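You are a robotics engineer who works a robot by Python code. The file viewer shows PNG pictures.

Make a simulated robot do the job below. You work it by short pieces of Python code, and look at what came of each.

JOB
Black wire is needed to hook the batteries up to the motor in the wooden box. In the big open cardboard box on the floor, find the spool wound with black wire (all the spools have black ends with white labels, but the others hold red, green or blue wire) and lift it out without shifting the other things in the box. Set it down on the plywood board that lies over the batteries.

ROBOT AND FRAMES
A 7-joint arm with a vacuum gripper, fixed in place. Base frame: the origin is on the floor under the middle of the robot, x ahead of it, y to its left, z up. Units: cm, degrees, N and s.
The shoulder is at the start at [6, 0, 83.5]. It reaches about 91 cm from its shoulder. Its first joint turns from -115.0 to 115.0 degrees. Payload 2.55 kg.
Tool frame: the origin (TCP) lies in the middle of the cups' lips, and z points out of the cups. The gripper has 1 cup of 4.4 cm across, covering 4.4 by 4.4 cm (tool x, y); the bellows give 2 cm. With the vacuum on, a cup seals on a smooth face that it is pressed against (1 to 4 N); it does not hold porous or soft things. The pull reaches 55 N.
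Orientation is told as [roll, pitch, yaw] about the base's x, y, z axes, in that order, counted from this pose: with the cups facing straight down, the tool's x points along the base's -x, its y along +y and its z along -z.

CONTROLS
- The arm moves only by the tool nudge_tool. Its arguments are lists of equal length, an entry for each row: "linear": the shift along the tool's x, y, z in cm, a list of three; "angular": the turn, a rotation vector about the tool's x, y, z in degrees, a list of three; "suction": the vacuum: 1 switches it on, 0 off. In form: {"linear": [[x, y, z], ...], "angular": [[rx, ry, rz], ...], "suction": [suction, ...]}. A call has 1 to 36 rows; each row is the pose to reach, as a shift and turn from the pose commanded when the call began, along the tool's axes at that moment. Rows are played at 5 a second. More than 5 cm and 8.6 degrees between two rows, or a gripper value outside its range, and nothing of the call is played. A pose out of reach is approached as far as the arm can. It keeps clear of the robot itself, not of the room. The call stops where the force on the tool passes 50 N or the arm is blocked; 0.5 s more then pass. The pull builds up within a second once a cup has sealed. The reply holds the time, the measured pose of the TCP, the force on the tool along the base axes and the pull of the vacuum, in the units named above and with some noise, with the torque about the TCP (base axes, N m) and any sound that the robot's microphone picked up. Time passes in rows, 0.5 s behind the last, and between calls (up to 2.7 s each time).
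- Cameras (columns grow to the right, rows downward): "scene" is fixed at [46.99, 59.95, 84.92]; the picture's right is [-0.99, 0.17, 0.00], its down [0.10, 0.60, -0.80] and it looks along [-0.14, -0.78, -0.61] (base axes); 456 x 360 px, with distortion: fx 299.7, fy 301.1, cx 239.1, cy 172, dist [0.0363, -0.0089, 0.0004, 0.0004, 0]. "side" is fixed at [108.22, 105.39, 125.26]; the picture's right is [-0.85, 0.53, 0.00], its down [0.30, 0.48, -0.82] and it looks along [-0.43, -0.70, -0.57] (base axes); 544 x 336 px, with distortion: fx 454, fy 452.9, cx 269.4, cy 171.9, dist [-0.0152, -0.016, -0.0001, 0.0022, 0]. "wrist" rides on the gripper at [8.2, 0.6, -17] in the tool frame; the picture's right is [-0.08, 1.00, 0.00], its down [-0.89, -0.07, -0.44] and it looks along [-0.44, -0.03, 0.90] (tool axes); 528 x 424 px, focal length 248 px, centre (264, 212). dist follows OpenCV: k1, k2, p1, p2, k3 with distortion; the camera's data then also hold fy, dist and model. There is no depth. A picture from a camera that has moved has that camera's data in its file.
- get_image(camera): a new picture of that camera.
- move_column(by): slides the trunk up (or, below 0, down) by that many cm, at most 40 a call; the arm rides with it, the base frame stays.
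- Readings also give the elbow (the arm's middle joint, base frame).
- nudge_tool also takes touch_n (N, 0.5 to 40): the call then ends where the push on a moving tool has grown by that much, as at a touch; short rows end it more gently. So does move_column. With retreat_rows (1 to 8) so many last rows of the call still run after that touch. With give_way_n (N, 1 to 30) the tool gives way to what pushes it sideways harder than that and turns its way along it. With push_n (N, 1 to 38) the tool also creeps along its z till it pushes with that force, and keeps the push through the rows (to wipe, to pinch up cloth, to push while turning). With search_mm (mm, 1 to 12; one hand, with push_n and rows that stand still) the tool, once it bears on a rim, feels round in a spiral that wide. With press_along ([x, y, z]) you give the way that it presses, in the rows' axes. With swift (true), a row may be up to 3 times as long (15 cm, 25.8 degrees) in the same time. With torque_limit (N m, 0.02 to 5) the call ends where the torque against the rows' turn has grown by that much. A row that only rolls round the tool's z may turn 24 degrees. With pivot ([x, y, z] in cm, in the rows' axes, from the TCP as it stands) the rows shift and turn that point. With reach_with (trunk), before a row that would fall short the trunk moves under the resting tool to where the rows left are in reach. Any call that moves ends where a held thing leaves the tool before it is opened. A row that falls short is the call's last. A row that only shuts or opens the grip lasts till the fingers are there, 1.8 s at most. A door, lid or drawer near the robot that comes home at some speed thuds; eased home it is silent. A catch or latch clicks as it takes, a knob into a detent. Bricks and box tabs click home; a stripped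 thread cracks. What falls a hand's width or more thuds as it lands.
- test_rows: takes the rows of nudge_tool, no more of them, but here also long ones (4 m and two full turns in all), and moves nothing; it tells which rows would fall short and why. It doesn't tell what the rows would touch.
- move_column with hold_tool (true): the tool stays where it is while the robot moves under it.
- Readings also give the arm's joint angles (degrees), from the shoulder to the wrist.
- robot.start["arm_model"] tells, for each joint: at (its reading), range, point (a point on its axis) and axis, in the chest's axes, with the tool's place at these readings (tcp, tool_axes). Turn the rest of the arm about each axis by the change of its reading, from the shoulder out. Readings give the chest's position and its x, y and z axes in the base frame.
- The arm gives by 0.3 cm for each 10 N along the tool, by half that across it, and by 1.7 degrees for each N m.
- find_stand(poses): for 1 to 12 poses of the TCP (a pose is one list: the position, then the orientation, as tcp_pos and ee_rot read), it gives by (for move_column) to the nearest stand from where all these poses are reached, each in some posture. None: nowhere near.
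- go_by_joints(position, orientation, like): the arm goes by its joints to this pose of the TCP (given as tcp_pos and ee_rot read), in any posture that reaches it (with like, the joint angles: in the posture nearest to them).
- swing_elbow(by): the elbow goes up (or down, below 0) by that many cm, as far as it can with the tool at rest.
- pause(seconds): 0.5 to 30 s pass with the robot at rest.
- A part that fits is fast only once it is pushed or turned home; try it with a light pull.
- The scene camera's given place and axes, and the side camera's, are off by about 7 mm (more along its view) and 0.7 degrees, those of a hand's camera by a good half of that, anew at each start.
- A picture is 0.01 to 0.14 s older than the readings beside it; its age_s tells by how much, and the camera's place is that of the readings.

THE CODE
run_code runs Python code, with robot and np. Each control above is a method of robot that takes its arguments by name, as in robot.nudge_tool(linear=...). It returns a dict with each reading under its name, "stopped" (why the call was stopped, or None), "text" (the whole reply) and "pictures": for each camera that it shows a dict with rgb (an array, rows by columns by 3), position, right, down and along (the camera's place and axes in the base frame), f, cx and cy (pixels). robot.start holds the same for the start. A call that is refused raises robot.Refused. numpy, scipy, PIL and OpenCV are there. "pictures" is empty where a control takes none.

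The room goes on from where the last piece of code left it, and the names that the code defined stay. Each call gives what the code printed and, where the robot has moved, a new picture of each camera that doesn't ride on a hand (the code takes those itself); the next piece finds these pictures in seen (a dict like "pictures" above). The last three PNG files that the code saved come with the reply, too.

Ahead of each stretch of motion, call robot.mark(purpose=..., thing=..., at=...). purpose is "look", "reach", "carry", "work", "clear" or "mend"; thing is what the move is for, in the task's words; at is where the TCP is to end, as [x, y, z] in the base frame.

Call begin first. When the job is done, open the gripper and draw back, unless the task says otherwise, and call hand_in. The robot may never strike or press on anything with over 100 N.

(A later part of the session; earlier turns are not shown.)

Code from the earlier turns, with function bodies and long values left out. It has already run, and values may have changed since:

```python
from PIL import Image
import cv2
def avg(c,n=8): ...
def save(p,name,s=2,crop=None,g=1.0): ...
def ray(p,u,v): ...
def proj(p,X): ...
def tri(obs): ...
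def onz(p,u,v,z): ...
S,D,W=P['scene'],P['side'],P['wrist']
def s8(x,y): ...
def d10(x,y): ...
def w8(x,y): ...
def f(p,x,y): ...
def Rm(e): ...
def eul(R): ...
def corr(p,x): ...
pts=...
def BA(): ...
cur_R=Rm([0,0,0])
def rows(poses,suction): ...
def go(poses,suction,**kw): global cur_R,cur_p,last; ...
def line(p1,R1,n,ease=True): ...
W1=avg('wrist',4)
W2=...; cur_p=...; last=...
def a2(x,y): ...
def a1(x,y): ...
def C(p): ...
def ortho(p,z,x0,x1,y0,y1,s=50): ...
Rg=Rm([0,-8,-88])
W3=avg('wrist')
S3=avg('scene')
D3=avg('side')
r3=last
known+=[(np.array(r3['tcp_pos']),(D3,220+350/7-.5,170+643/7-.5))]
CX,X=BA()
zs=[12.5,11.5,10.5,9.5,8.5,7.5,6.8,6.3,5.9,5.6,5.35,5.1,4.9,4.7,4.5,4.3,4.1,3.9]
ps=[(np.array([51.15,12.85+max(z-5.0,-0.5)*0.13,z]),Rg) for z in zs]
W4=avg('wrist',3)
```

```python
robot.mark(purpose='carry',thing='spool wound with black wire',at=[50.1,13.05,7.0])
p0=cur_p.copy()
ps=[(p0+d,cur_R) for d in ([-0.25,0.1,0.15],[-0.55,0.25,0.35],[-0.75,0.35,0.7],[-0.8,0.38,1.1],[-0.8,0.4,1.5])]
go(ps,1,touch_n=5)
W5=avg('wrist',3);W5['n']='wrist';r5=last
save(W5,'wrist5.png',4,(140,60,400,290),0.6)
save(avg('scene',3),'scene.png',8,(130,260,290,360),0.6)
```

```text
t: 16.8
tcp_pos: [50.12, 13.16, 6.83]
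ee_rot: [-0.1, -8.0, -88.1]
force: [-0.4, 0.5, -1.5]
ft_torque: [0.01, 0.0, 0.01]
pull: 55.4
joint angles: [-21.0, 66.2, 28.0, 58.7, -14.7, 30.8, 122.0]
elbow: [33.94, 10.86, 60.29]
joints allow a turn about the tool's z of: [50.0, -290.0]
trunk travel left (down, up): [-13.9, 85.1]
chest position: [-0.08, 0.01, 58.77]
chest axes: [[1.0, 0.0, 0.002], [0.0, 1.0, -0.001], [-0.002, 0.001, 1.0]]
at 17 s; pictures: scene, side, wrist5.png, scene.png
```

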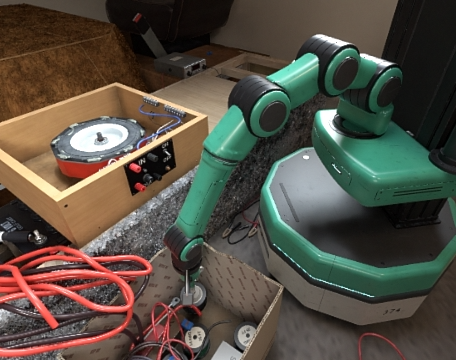

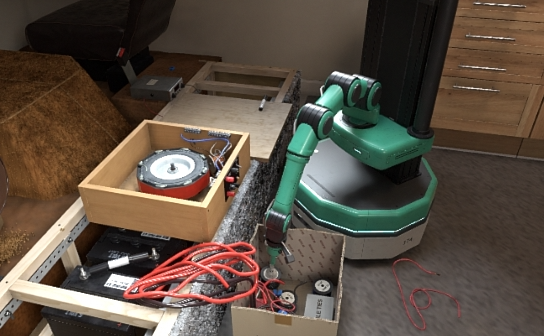

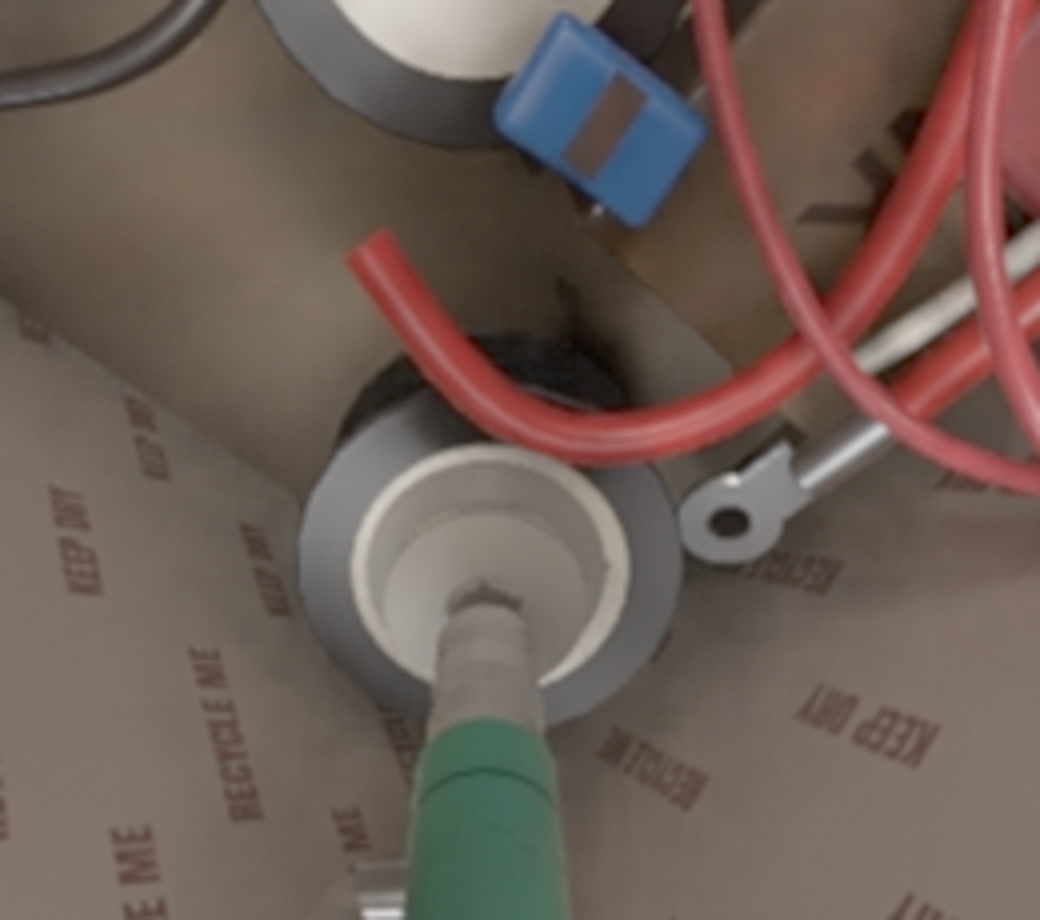

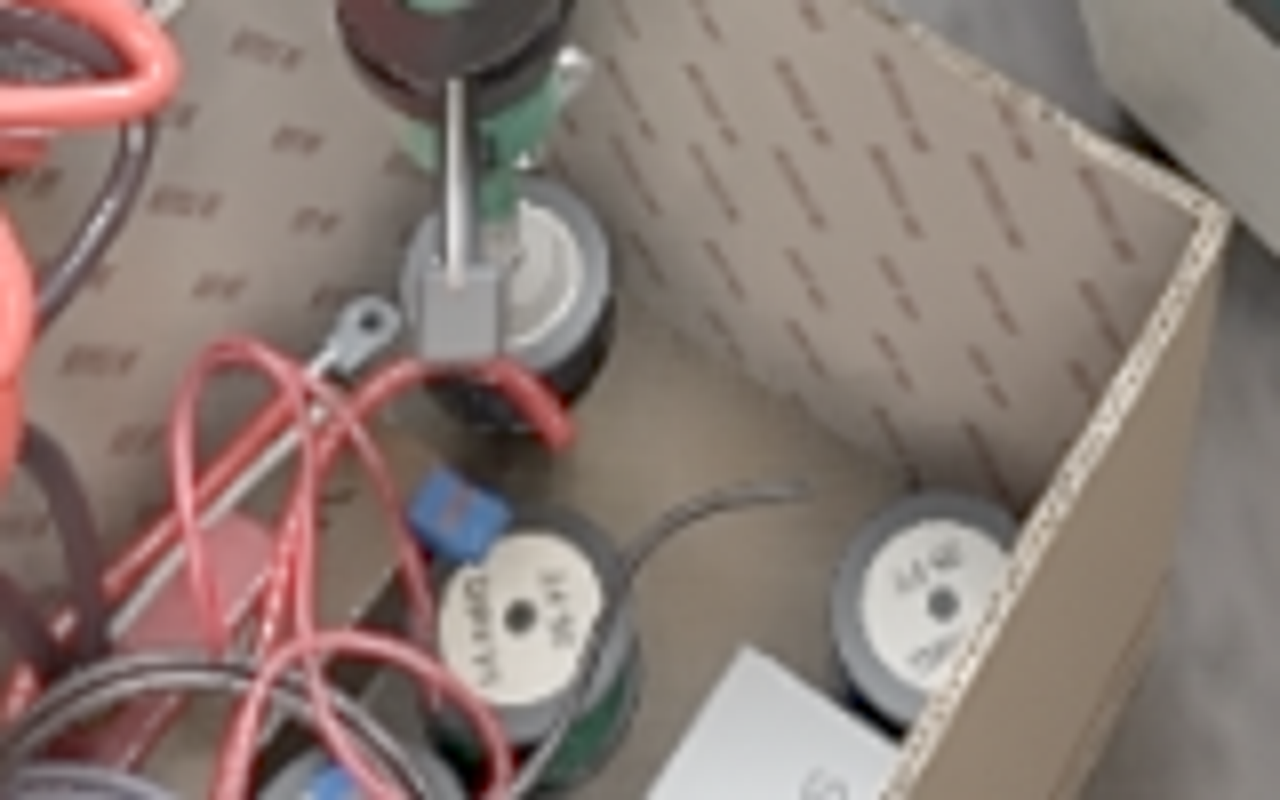

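```python
S5=avg('scene',3);S5['n']='scene'
def w4(p,x,y):return (C(p),140+x/4-.5,60+y/4-.5)
def cc(q):return (C(q[0]),q[1],q[2])
print('red tip',tri([w4(W5,368,243),(C(S5),130+563/8-.5,260+443/8-.5)]))
print('black end',tri([cc(f(W3,344,200)),cc(f(W2,482,243)),cc(s8(810,490)),cc(d10(672,313)),cc(a1(390,430))]))
print('lug',tri([w4(W5,730,521),(C(S5),130+370/8-.5,260+320/8-.5)]))
im=ortho(W5,6.8,38,58,6,28,45);Image.fromarray(im).save('o1.png')
im=ortho(W3,4.0,34,58,6,28,40);Image.fromarray(im).save('o2.png')
im=ortho(W3,0.5,34,58,6,28,40);Image.fromarray(im).save('o3.png')
```

```text
red tip (array([48.7 , 19.09,  6.57]), [0.06, 0.06])
black end (array([40.77, 21.2 ,  5.14]), [0.07, 0.14, 0.2, 0.13, 0.07])
lug (array([55.07, 12.95,  5.05]), [0.07, 0.07])
at 17 s; pictures: o1.png, o2.png, o3.png
```

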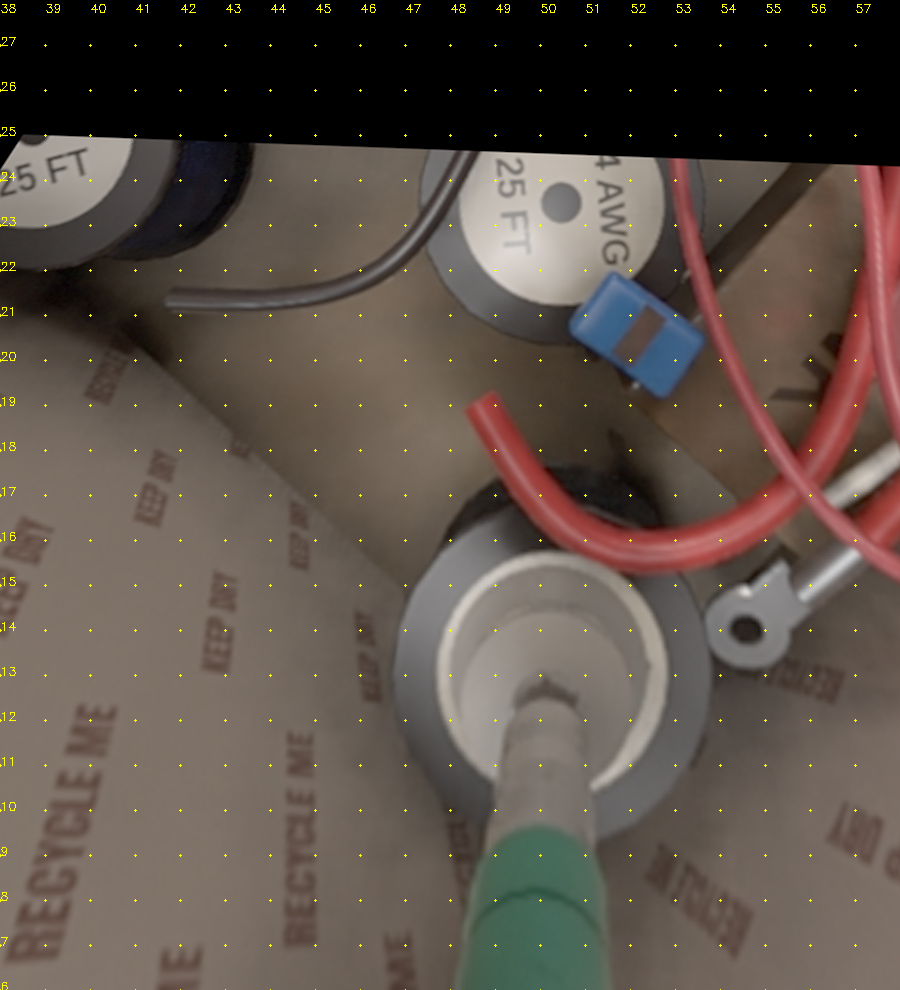

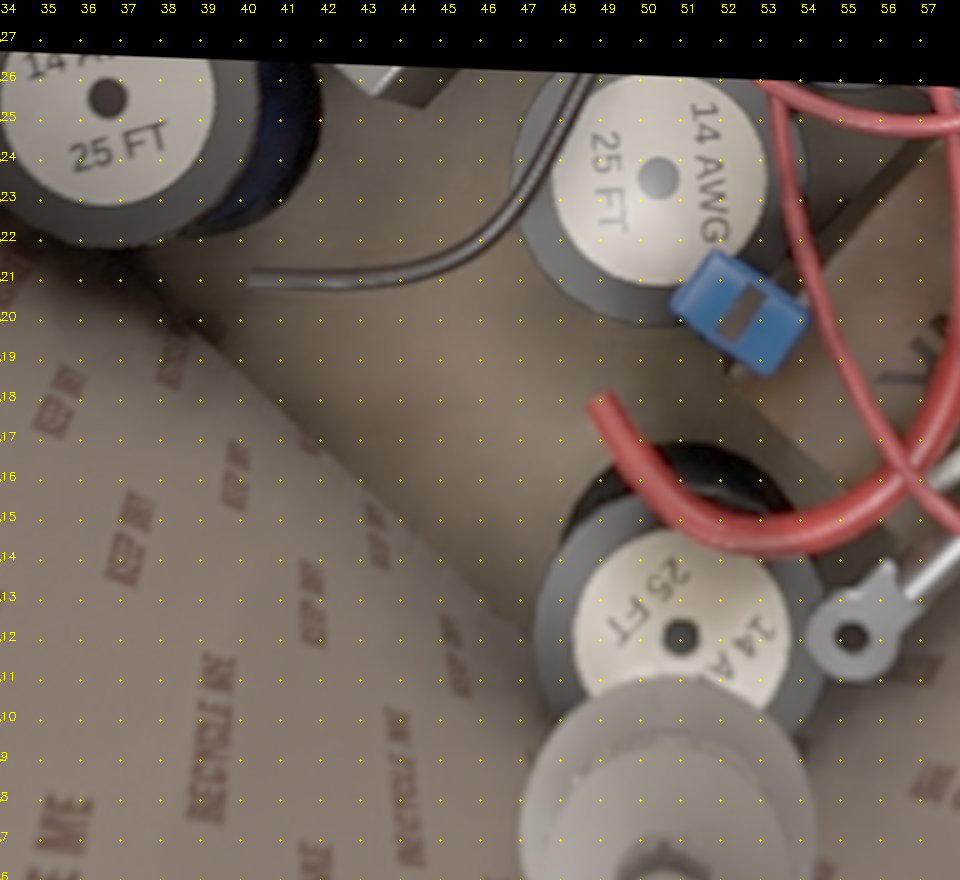

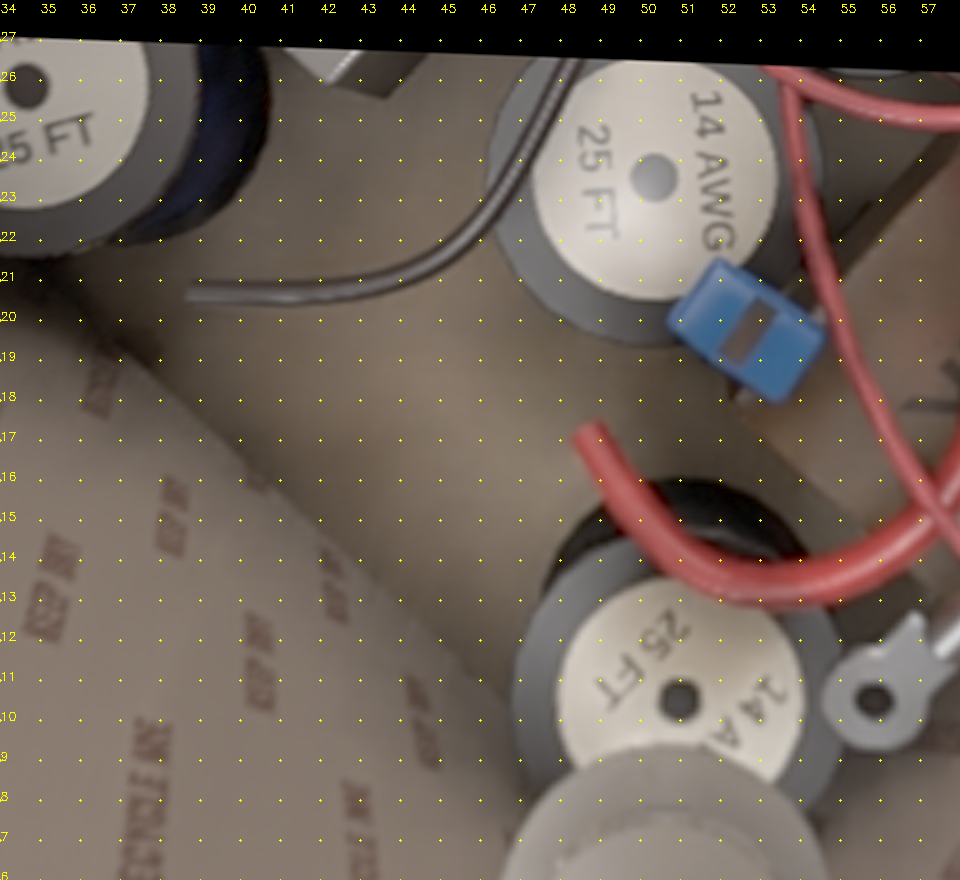

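```python
tg=cur_p+[-5.2,4.65,0]
robot.mark(purpose='carry',thing='spool wound with black wire',at=tg.tolist())
go(line(tg,cur_R,14,ease=False),1,touch_n=4)
W6=avg('wrist',3);W6['n']='wrist';r6=last
save(W6,'wrist6.png',3.5,(110,30,460,290),0.6)
S6=avg('scene',3);S6['n']='scene';save(S6,'scene.png',8,(130,260,290,360),0.6)
```

```text
t: 20.0
tcp_pos: [45.1, 17.81, 6.96]
ee_rot: [0.0, -8.0, -88.1]
force: [-0.7, 0.9, -2.8]
ft_torque: [0.0, 0.01, 0.0]
pull: 54.3
joint angles: [-29.0, 61.2, 32.4, 64.1, -15.6, 27.0, 131.3]
elbow: [31.6, 14.16, 61.46]
joints allow a turn about the tool's z of: [40.0, -300.0]
trunk travel left (down, up): [-13.9, 85.1]
chest position: [-0.07, -0.0, 58.78]
chest axes: [[1.0, 0.0, 0.0019], [0.0, 1.0, -0.0009], [-0.0019, 0.0009, 1.0]]
at 20 s; pictures: scene, side, wrist6.png, scene.png
```

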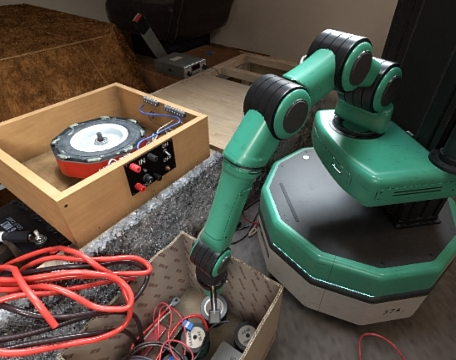

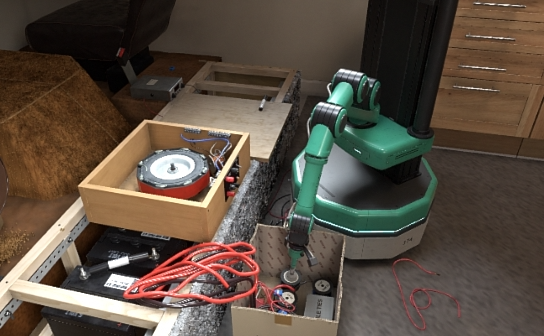

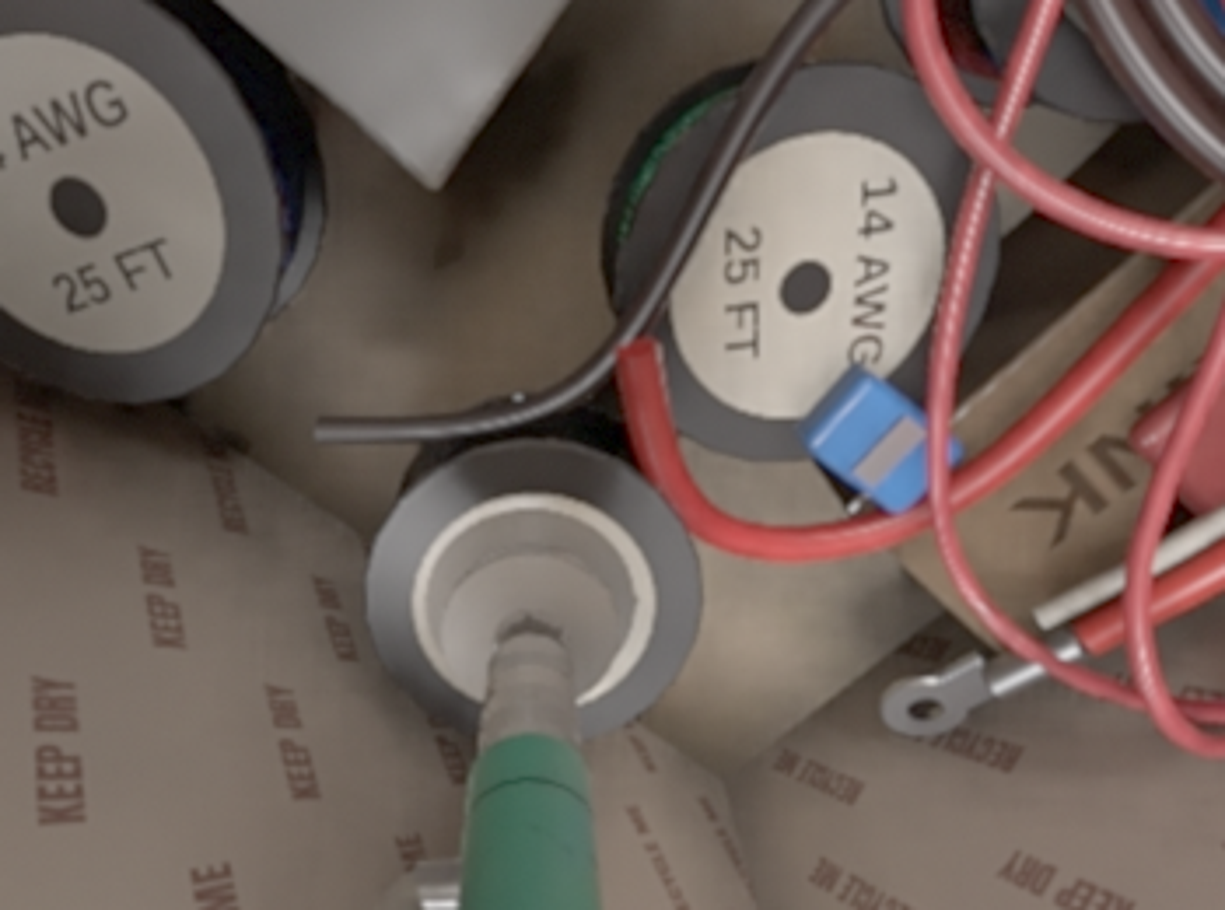

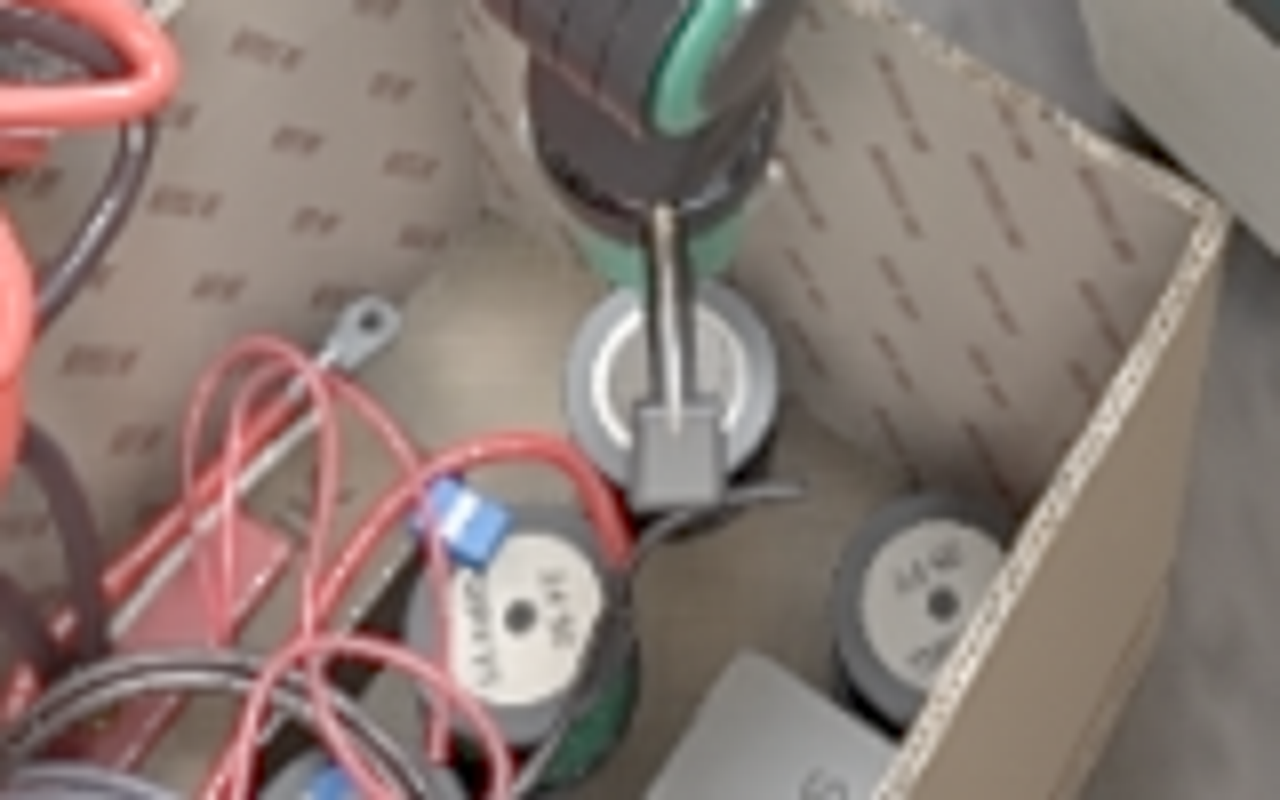

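```python
def w6(x,y):return (C(W6),110+x/3.5-.5,30+y/3.5-.5)
def s6(x,y):return (C(S6),130+x/8-.5,260+y/8-.5)
T=tri([w6(637,345),s6(622,563)]);print('red tip',T,np.linalg.norm(T[0]-X['redtip']))
print('black end',tri([w6(316,430),s6(806,490)]))
print('B',tri([w6(805,287),s6(520,618)]),'C',tri([w6(79,206),s6(941,604)]),'blue',tri([w6(882,445),s6(458,517)]))
for z in (4,5,6,7): print(z,onz(*w6(790,543),z),onz(*s6(520,447),z))
Image.fromarray(ortho(W6,5.6,38,58,10,28,50)).save('o1.png')
save(W6,'wrist6.png',9,(200,110,330,250),0.4)
D6=avg('side',4);D6['n']='side';save(D6,'side.png',12,(245,250,345,320),0.55)
```

```text
red tip (array([47.18, 23.02,  6.12]), [0.03, 0.03]) 5.303411456442848
black end (array([41.12, 21.88,  6.44]), [0.06, 0.06])
B (array([50.49, 23.63,  5.02]), [0.05, 0.05]) C (array([37.43, 25.64,  5.35]), [0.01, 0.01]) blue (array([52.25, 20.6 ,  5.75]), [0.11, 0.11])
4 [51.18 17.6   4.  ] [50.26 17.66  4.  ]
5 [50.86 18.15  5.  ] [50.22 18.18  5.  ]
6 [50.53 18.7   6.  ] [50.17 18.71  6.  ]
7 [50.21 19.26  7.  ] [50.12 19.24  7.  ]
at 20 s; pictures: o1.png, wrist6.png, side.png
```

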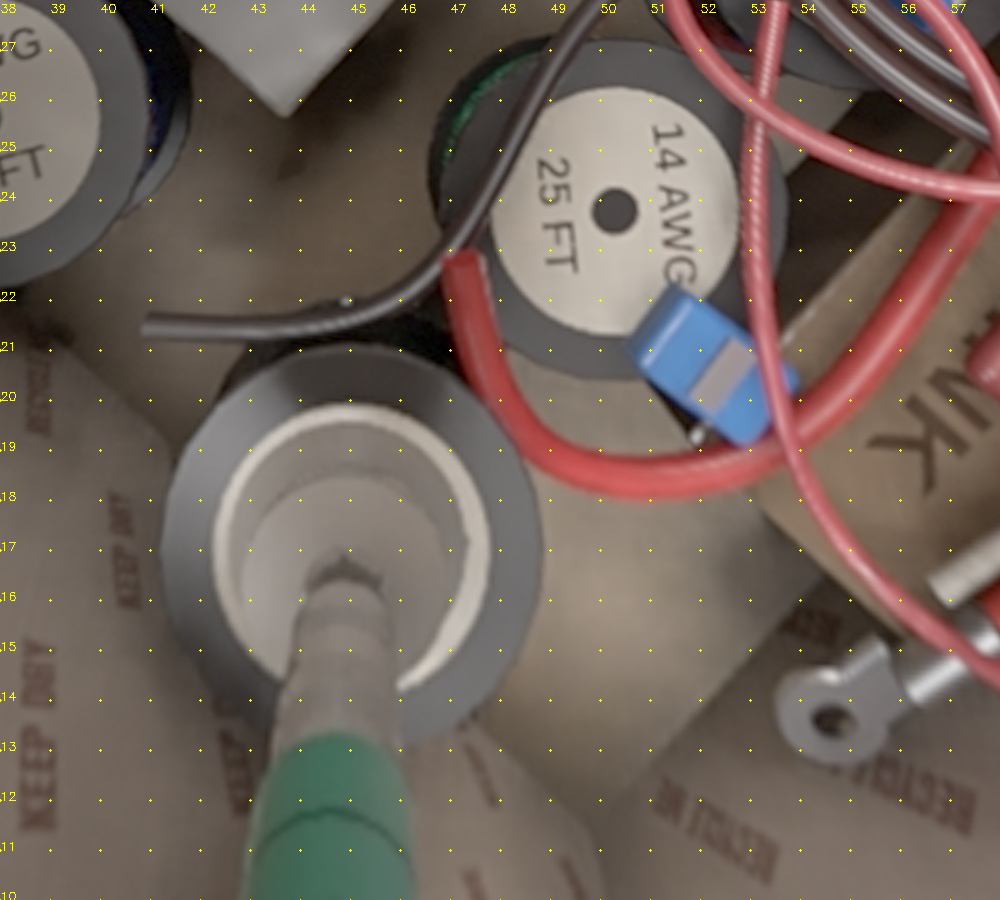

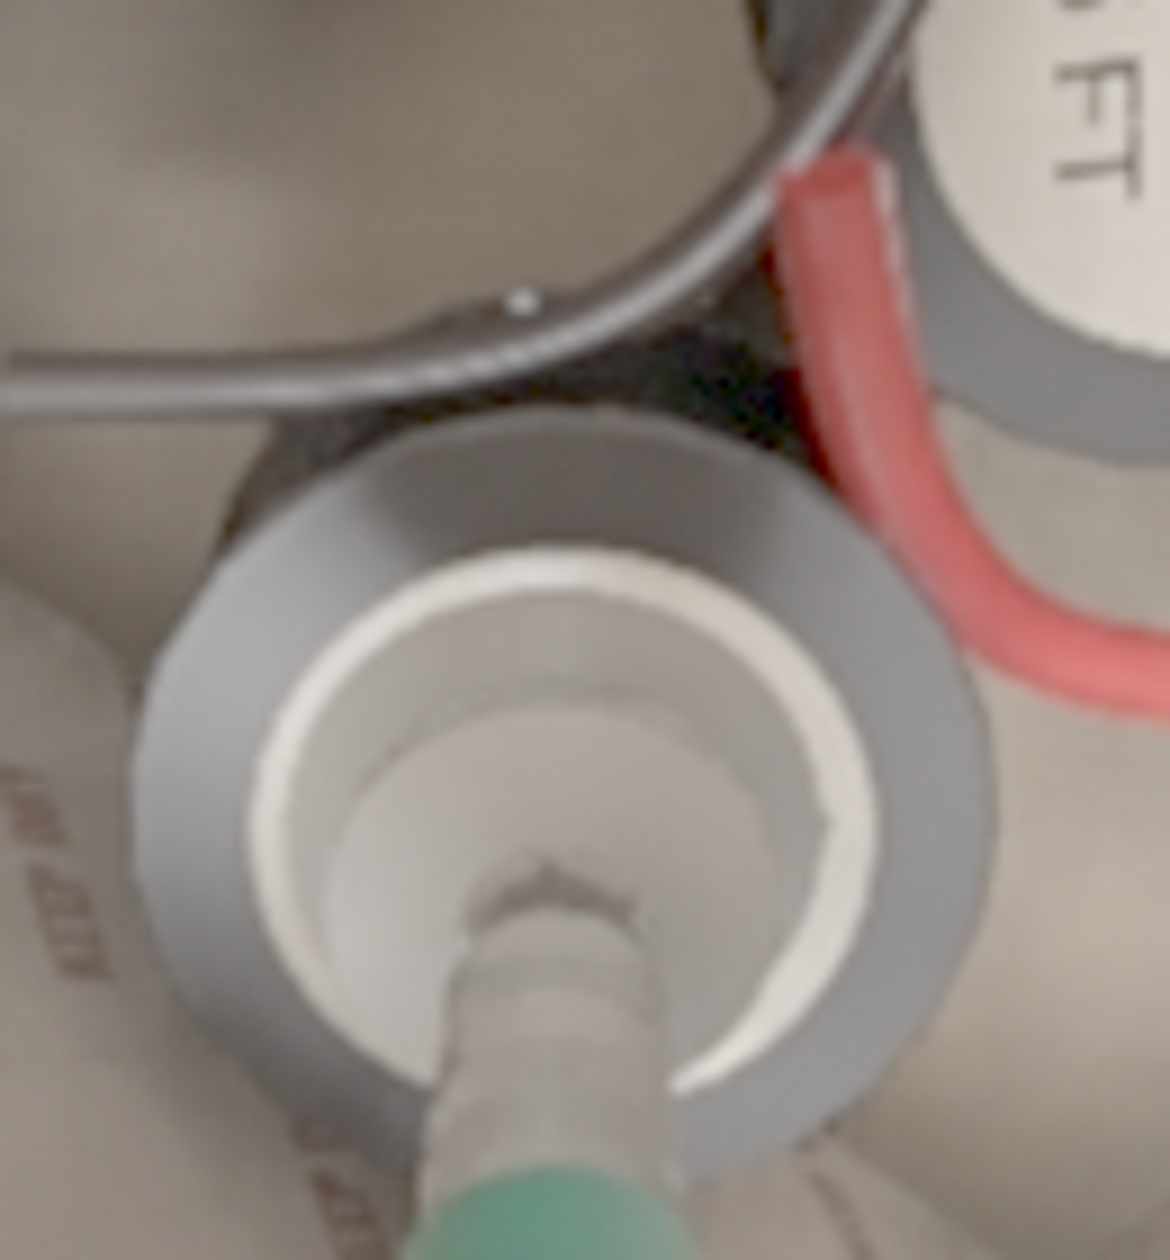

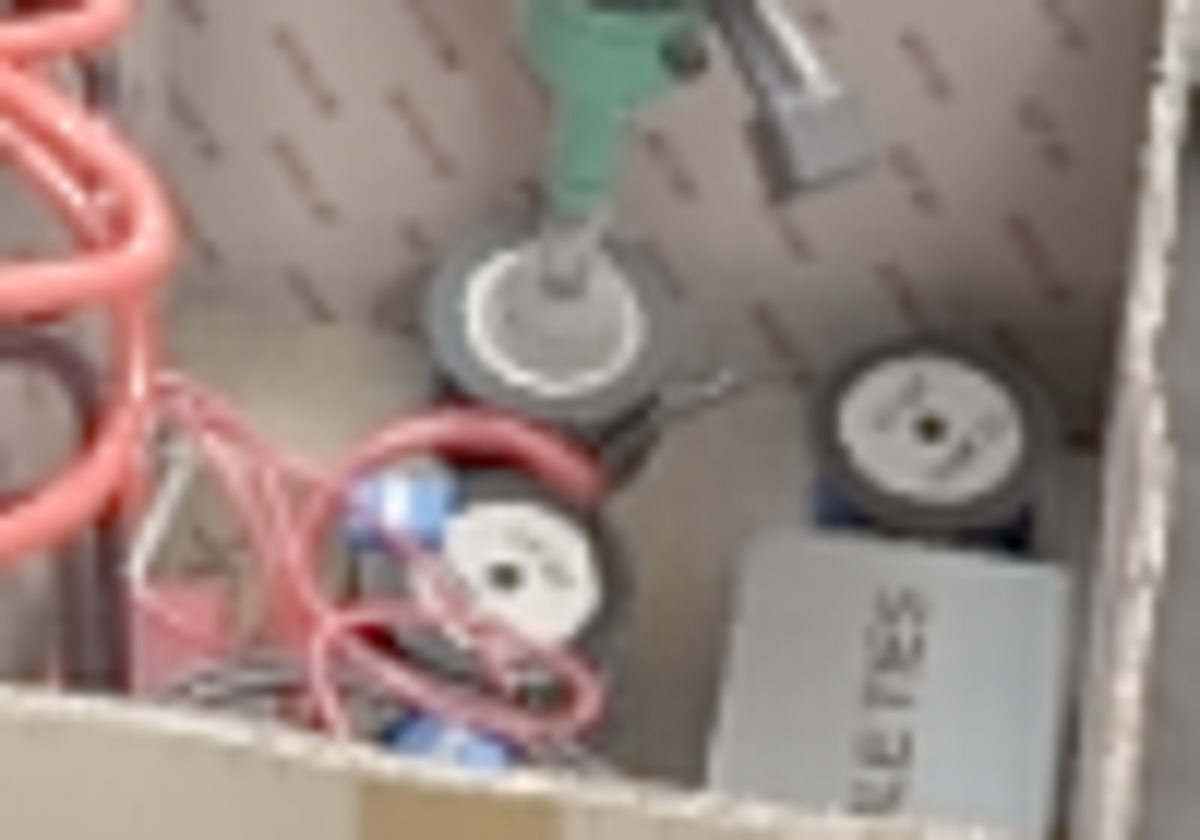

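```python
tg=cur_p+[-0.1,0,7.0]
robot.mark(purpose='carry',thing='spool wound with black wire',at=tg.tolist())
go(line(tg,cur_R,14,ease=False),1,touch_n=5)
W7=avg('wrist',3);W7['n']='wrist';r7=last
save(W7,'wrist7.png',3,(110,0,528,290),0.6)
S7=avg('scene',3);S7['n']='scene';save(S7,'scene.png',8,(130,260,290,360),0.6)
D7=avg('side',4);D7['n']='side';save(D7,'side.png',12,(245,250,345,320),0.55)
```

```text
t: 23.2
tcp_pos: [44.97, 17.83, 13.87]
ee_rot: [0.0, -8.0, -88.1]
force: [0.5, -1.1, -1.5]
ft_torque: [0.01, 0.02, -0.04]
pull: 55.3
joint angles: [-29.0, 48.3, 33.2, 73.2, -14.2, 29.8, 129.7]
elbow: [30.32, 13.59, 67.77]
joints allow a turn about the tool's z of: [40.0, -300.0]
trunk travel left (down, up): [-13.9, 85.1]
chest position: [-0.08, -0.0, 58.78]
chest axes: [[1.0, 0.0, 0.002], [0.0, 1.0, -0.0009], [-0.002, 0.0009, 1.0]]
at 23 s; pictures: scene, side, wrist7.png, scene.png, side.png
```

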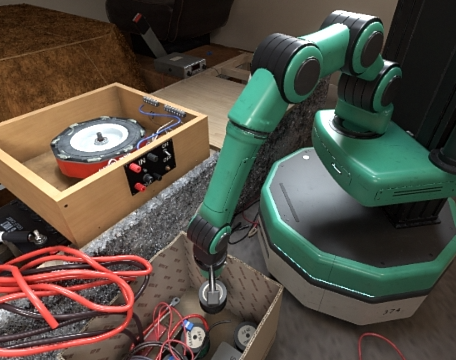

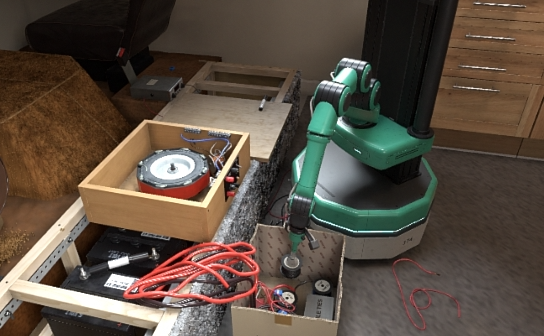

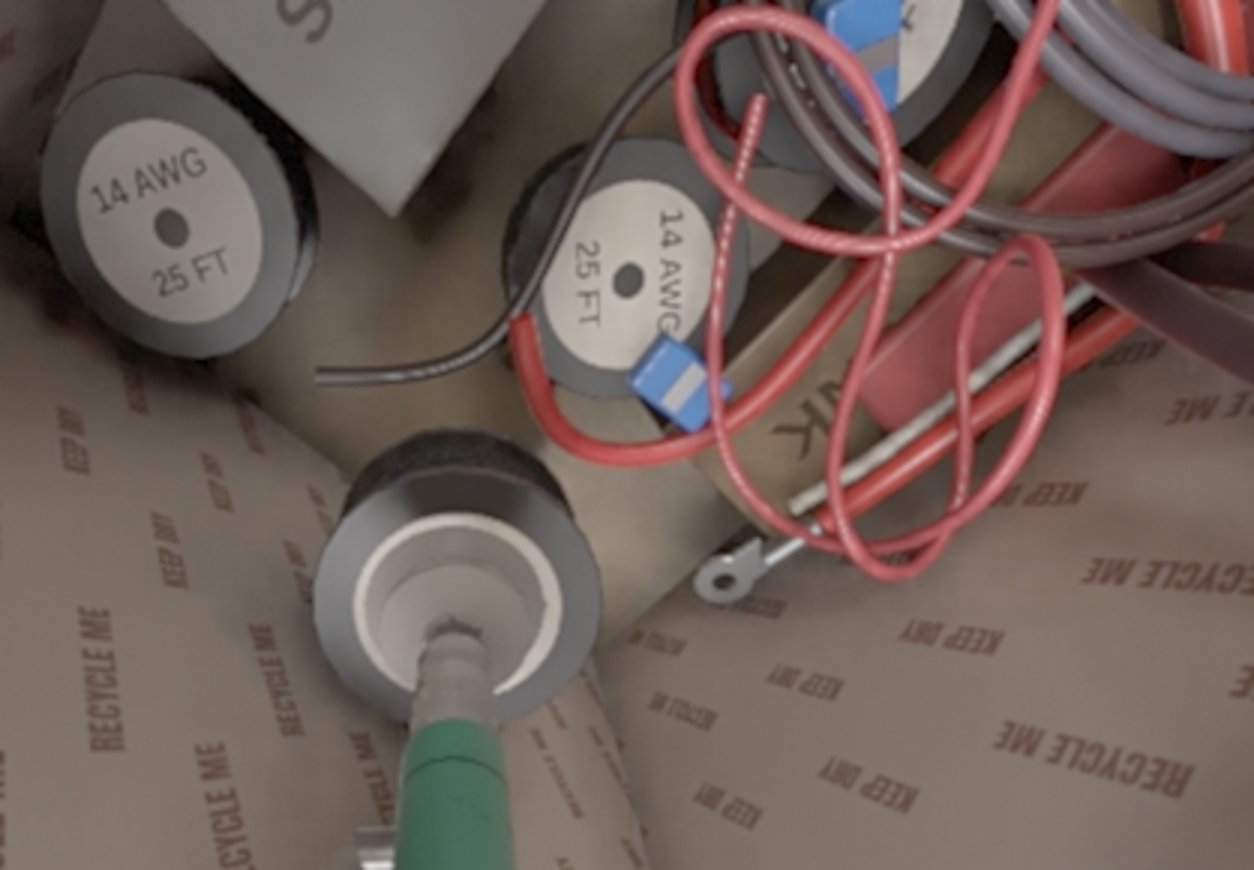

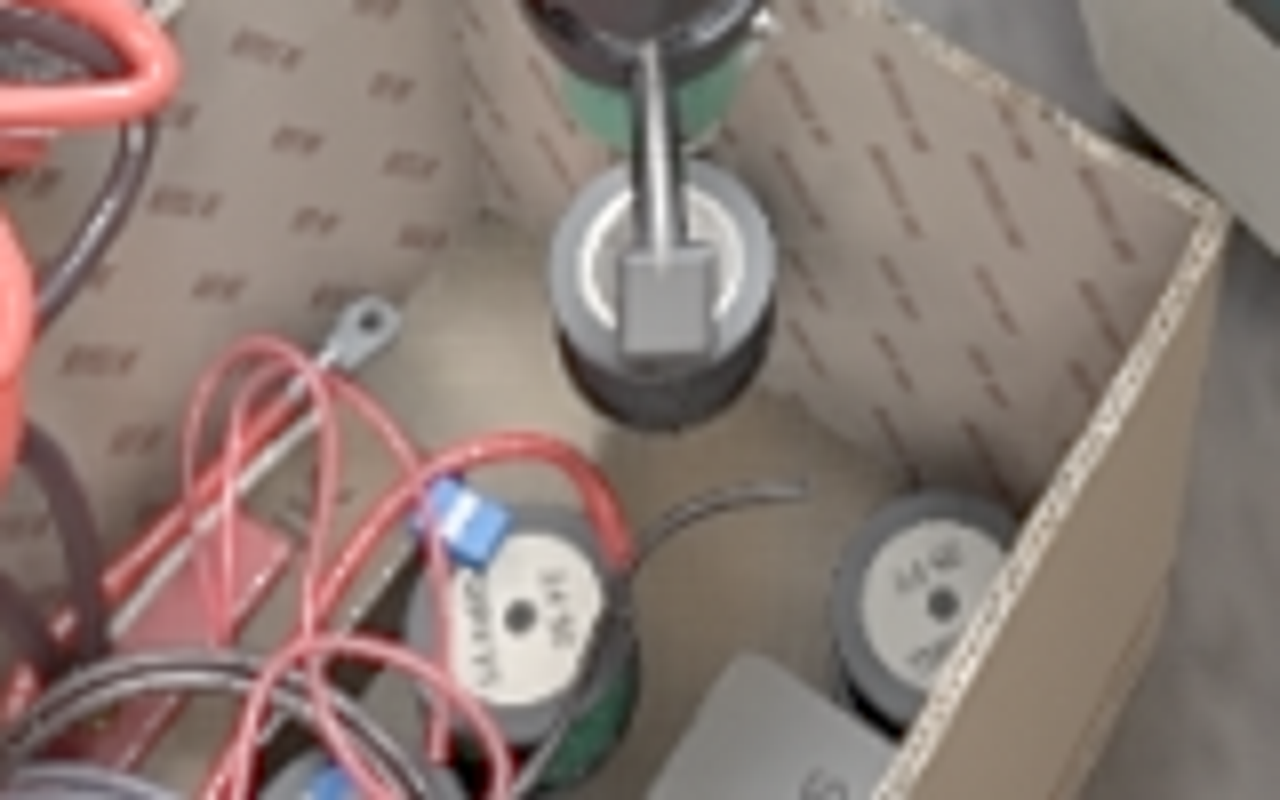

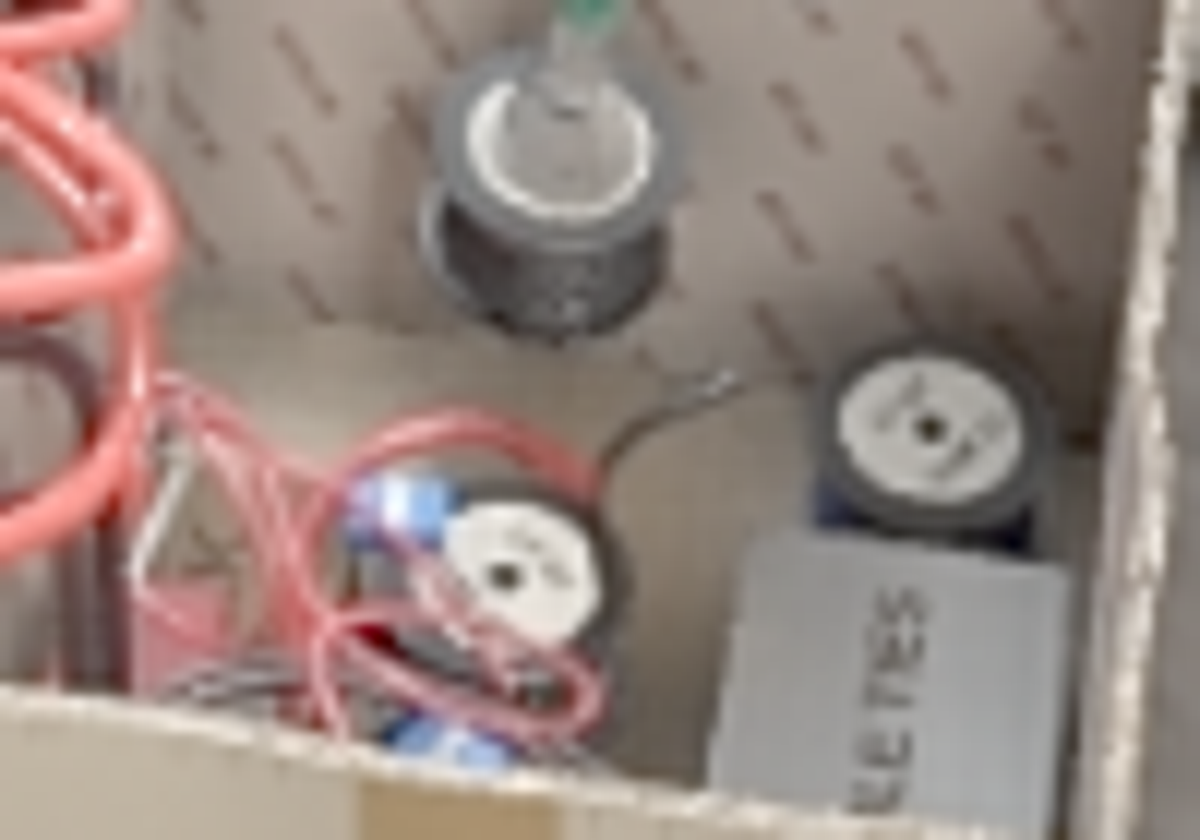

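```python
Image.fromarray(ortho(W1,6.5,42,74,8,42,30)).save('o1.png')
Image.fromarray(ortho(W7,6.5,42,74,8,42,30)).save('o2.png')
Image.fromarray(ortho(W,6.5,42,74,8,42,30)).save('o3.png')
```

```text
at 23 s; pictures: o1.png, o2.png, o3.png
```

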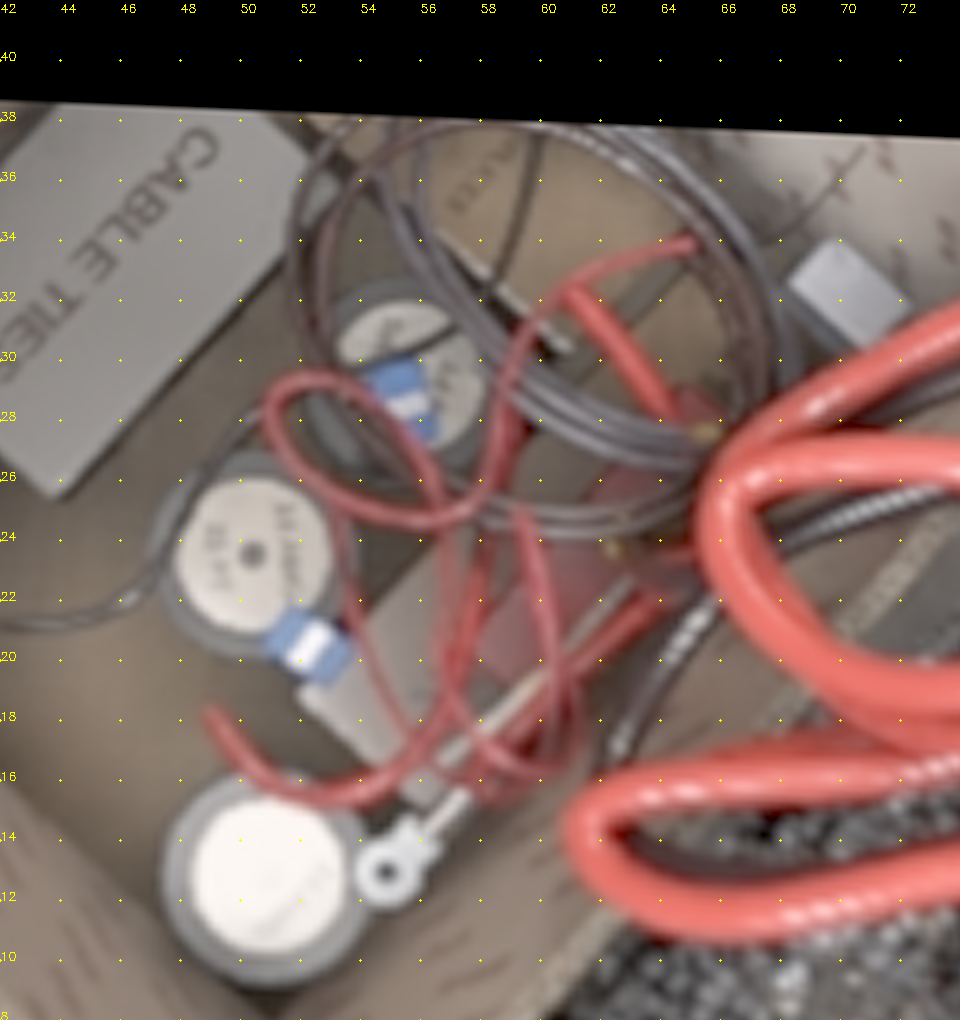

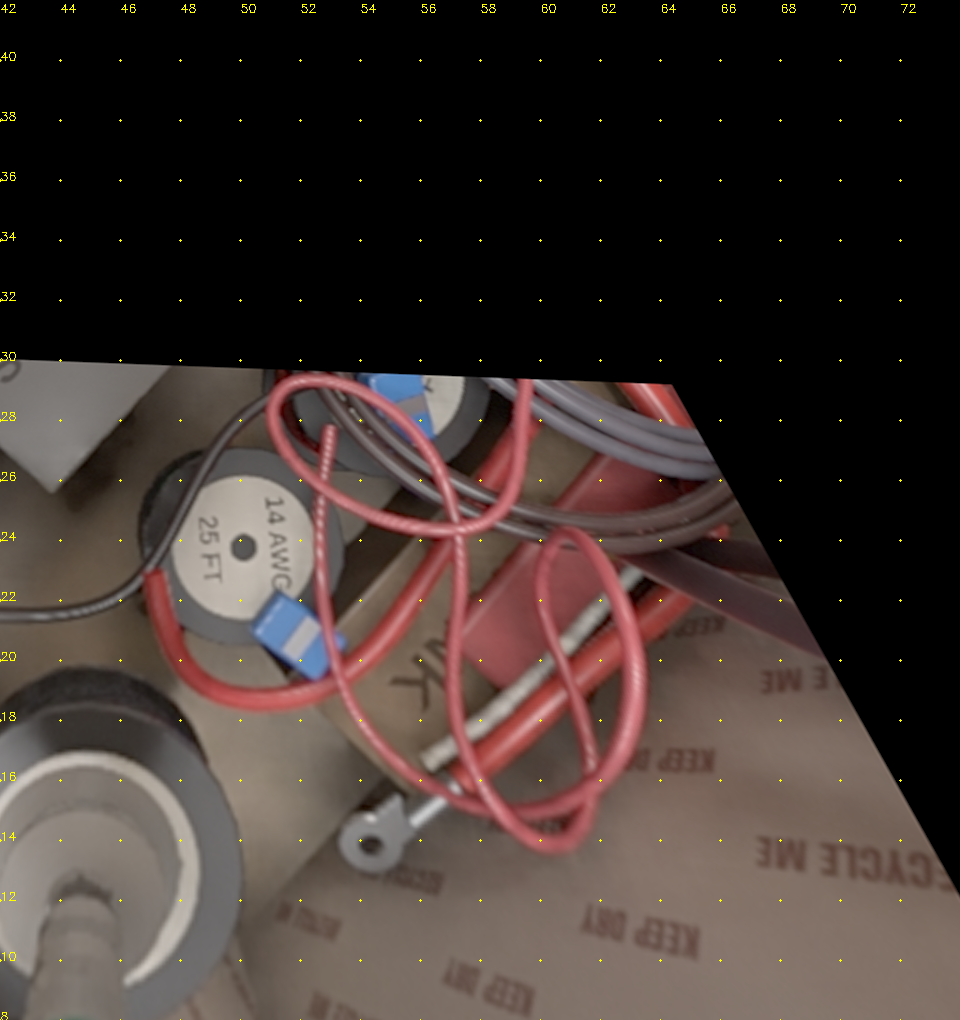

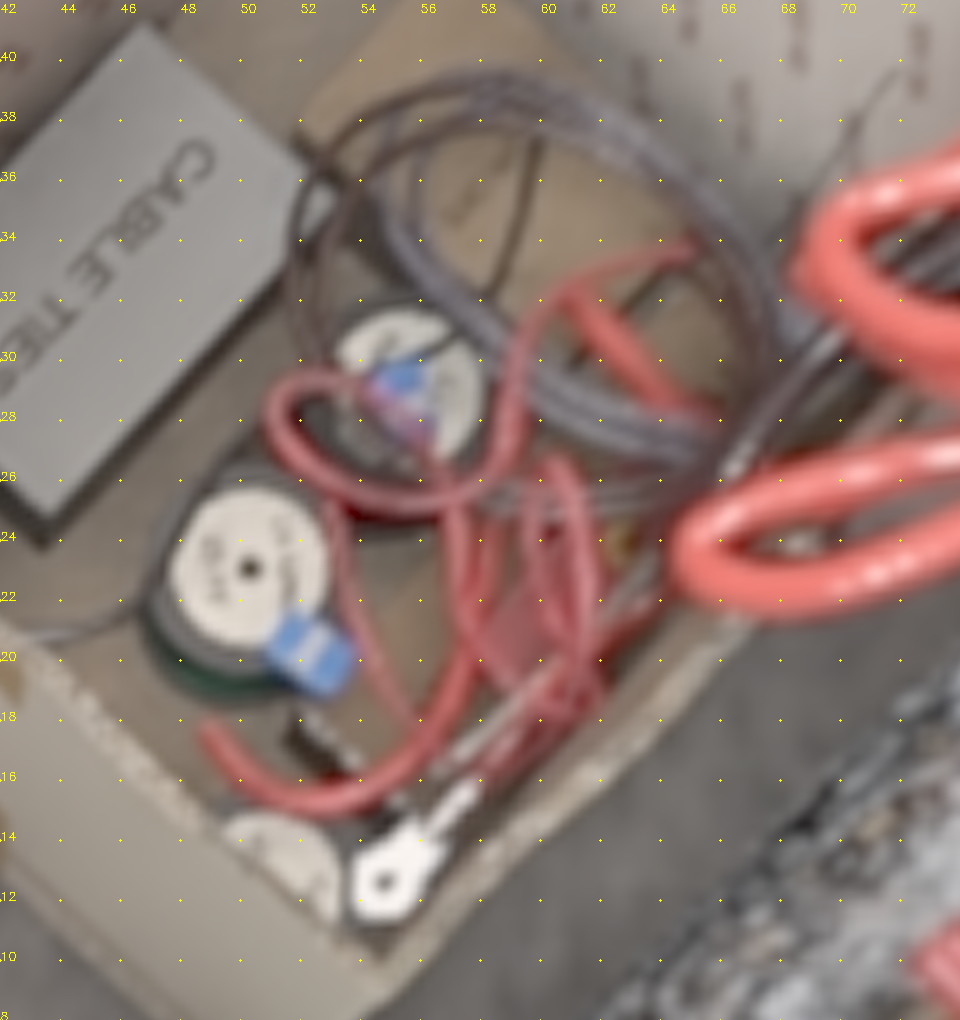

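```python
def w7(x,y):return (C(W7),110+x/3-.5,y/3-.5)
def d7(x,y):return (C(D7),245+x/12-.5,250+y/12-.5)
print('red tip',tri([w6(637,345),s6(622,563),w7(521,318),d7(592,492)]))
print('black end',tri([w6(316,430),s6(806,490),w7(316,376),d7(745,375)]))
print('B',tri([w6(805,287),s6(520,618),w7(628,281),d7(506,576)]))
# heights of the lead along its length, from the wrist and side views
def curveh(a,b,zs=np.arange(3,10,.1)):
    for q in a:
        best=[]
        for z in zs:
            P_=onz(*q,z)[:2];B=np.array([onz(*k,z)[:2] for k in b])
            B=np.concatenate([np.linspace(B[i],B[i+1],20) for i in range(len(B)-1)])
            best.append(np.min(np.linalg.norm(B-P_,axis=1)))
        i=np.argmin(best);print(onz(*q,zs[i]),round(best[i],2))
curveh([w7(524,345),w7(538,400),w7(570,440),w7(625,455),w7(690,445)],[d7(592,488),d7(565,458),d7(520,432),d7(465,420),d7(410,428),d7(365,452),d7(330,490)])
def overlay(p,crop,s,circs,name):
    a=255*(np.clip(p['rgb'],0,255)/255)**.5
    im=np.array(Image.fromarray(a.astype(np.uint8)).crop(crop).resize(((crop[2]-crop[0])*s,(crop[3]-crop[1])*s),Image.BICUBIC))
    for c,R,r,col in circs:
        th=np.linspace(0,2*np.pi,48);Q=c+r*(np.outer(np.cos(th),R[:,0])+np.outer(np.sin(th),R[:,1]))
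        for u,v in (proj(C(p),Q)+.5-crop[:2])*s: cv2.circle(im,(int(u),int(v)),2,col,-1)
    Image.fromarray(im).save(name)
t=np.array(r7['tcp_pos']);R=Rm(r7['ee_rot'])
cs=[(t,R,3.6,(255,255,0)),(t+R[:,2]*4.6,R,3.6,(0,255,255))]
overlay(D7,(270,245,315,305),18,cs,'o1.png');overlay(S7,(180,270,245,345),14,cs,'o2.png');overlay(W7,(195,80,355,255),6,cs,'o3.png')
```

```text
red tip (array([47.18, 22.88,  5.85]), [0.08, 0.03, 0.09, 0.03])
black end (array([40.95, 21.49,  5.66]), [0.08, 0.16, 0.14, 0.04])
B (array([50.46, 23.59,  5.05]), [0.09, 0.07, 0.08, 0.03])
[47.24 22.09  6.1 ] 0.02
[47.68 20.45  6.1 ] 0.02
[48.74 19.09  6.  ] 0.04
[50.48 18.63  6.3 ] 0.03
[52.85 18.48  5.3 ] 0.05
at 23 s; pictures: o1.png, o2.png, o3.png
```

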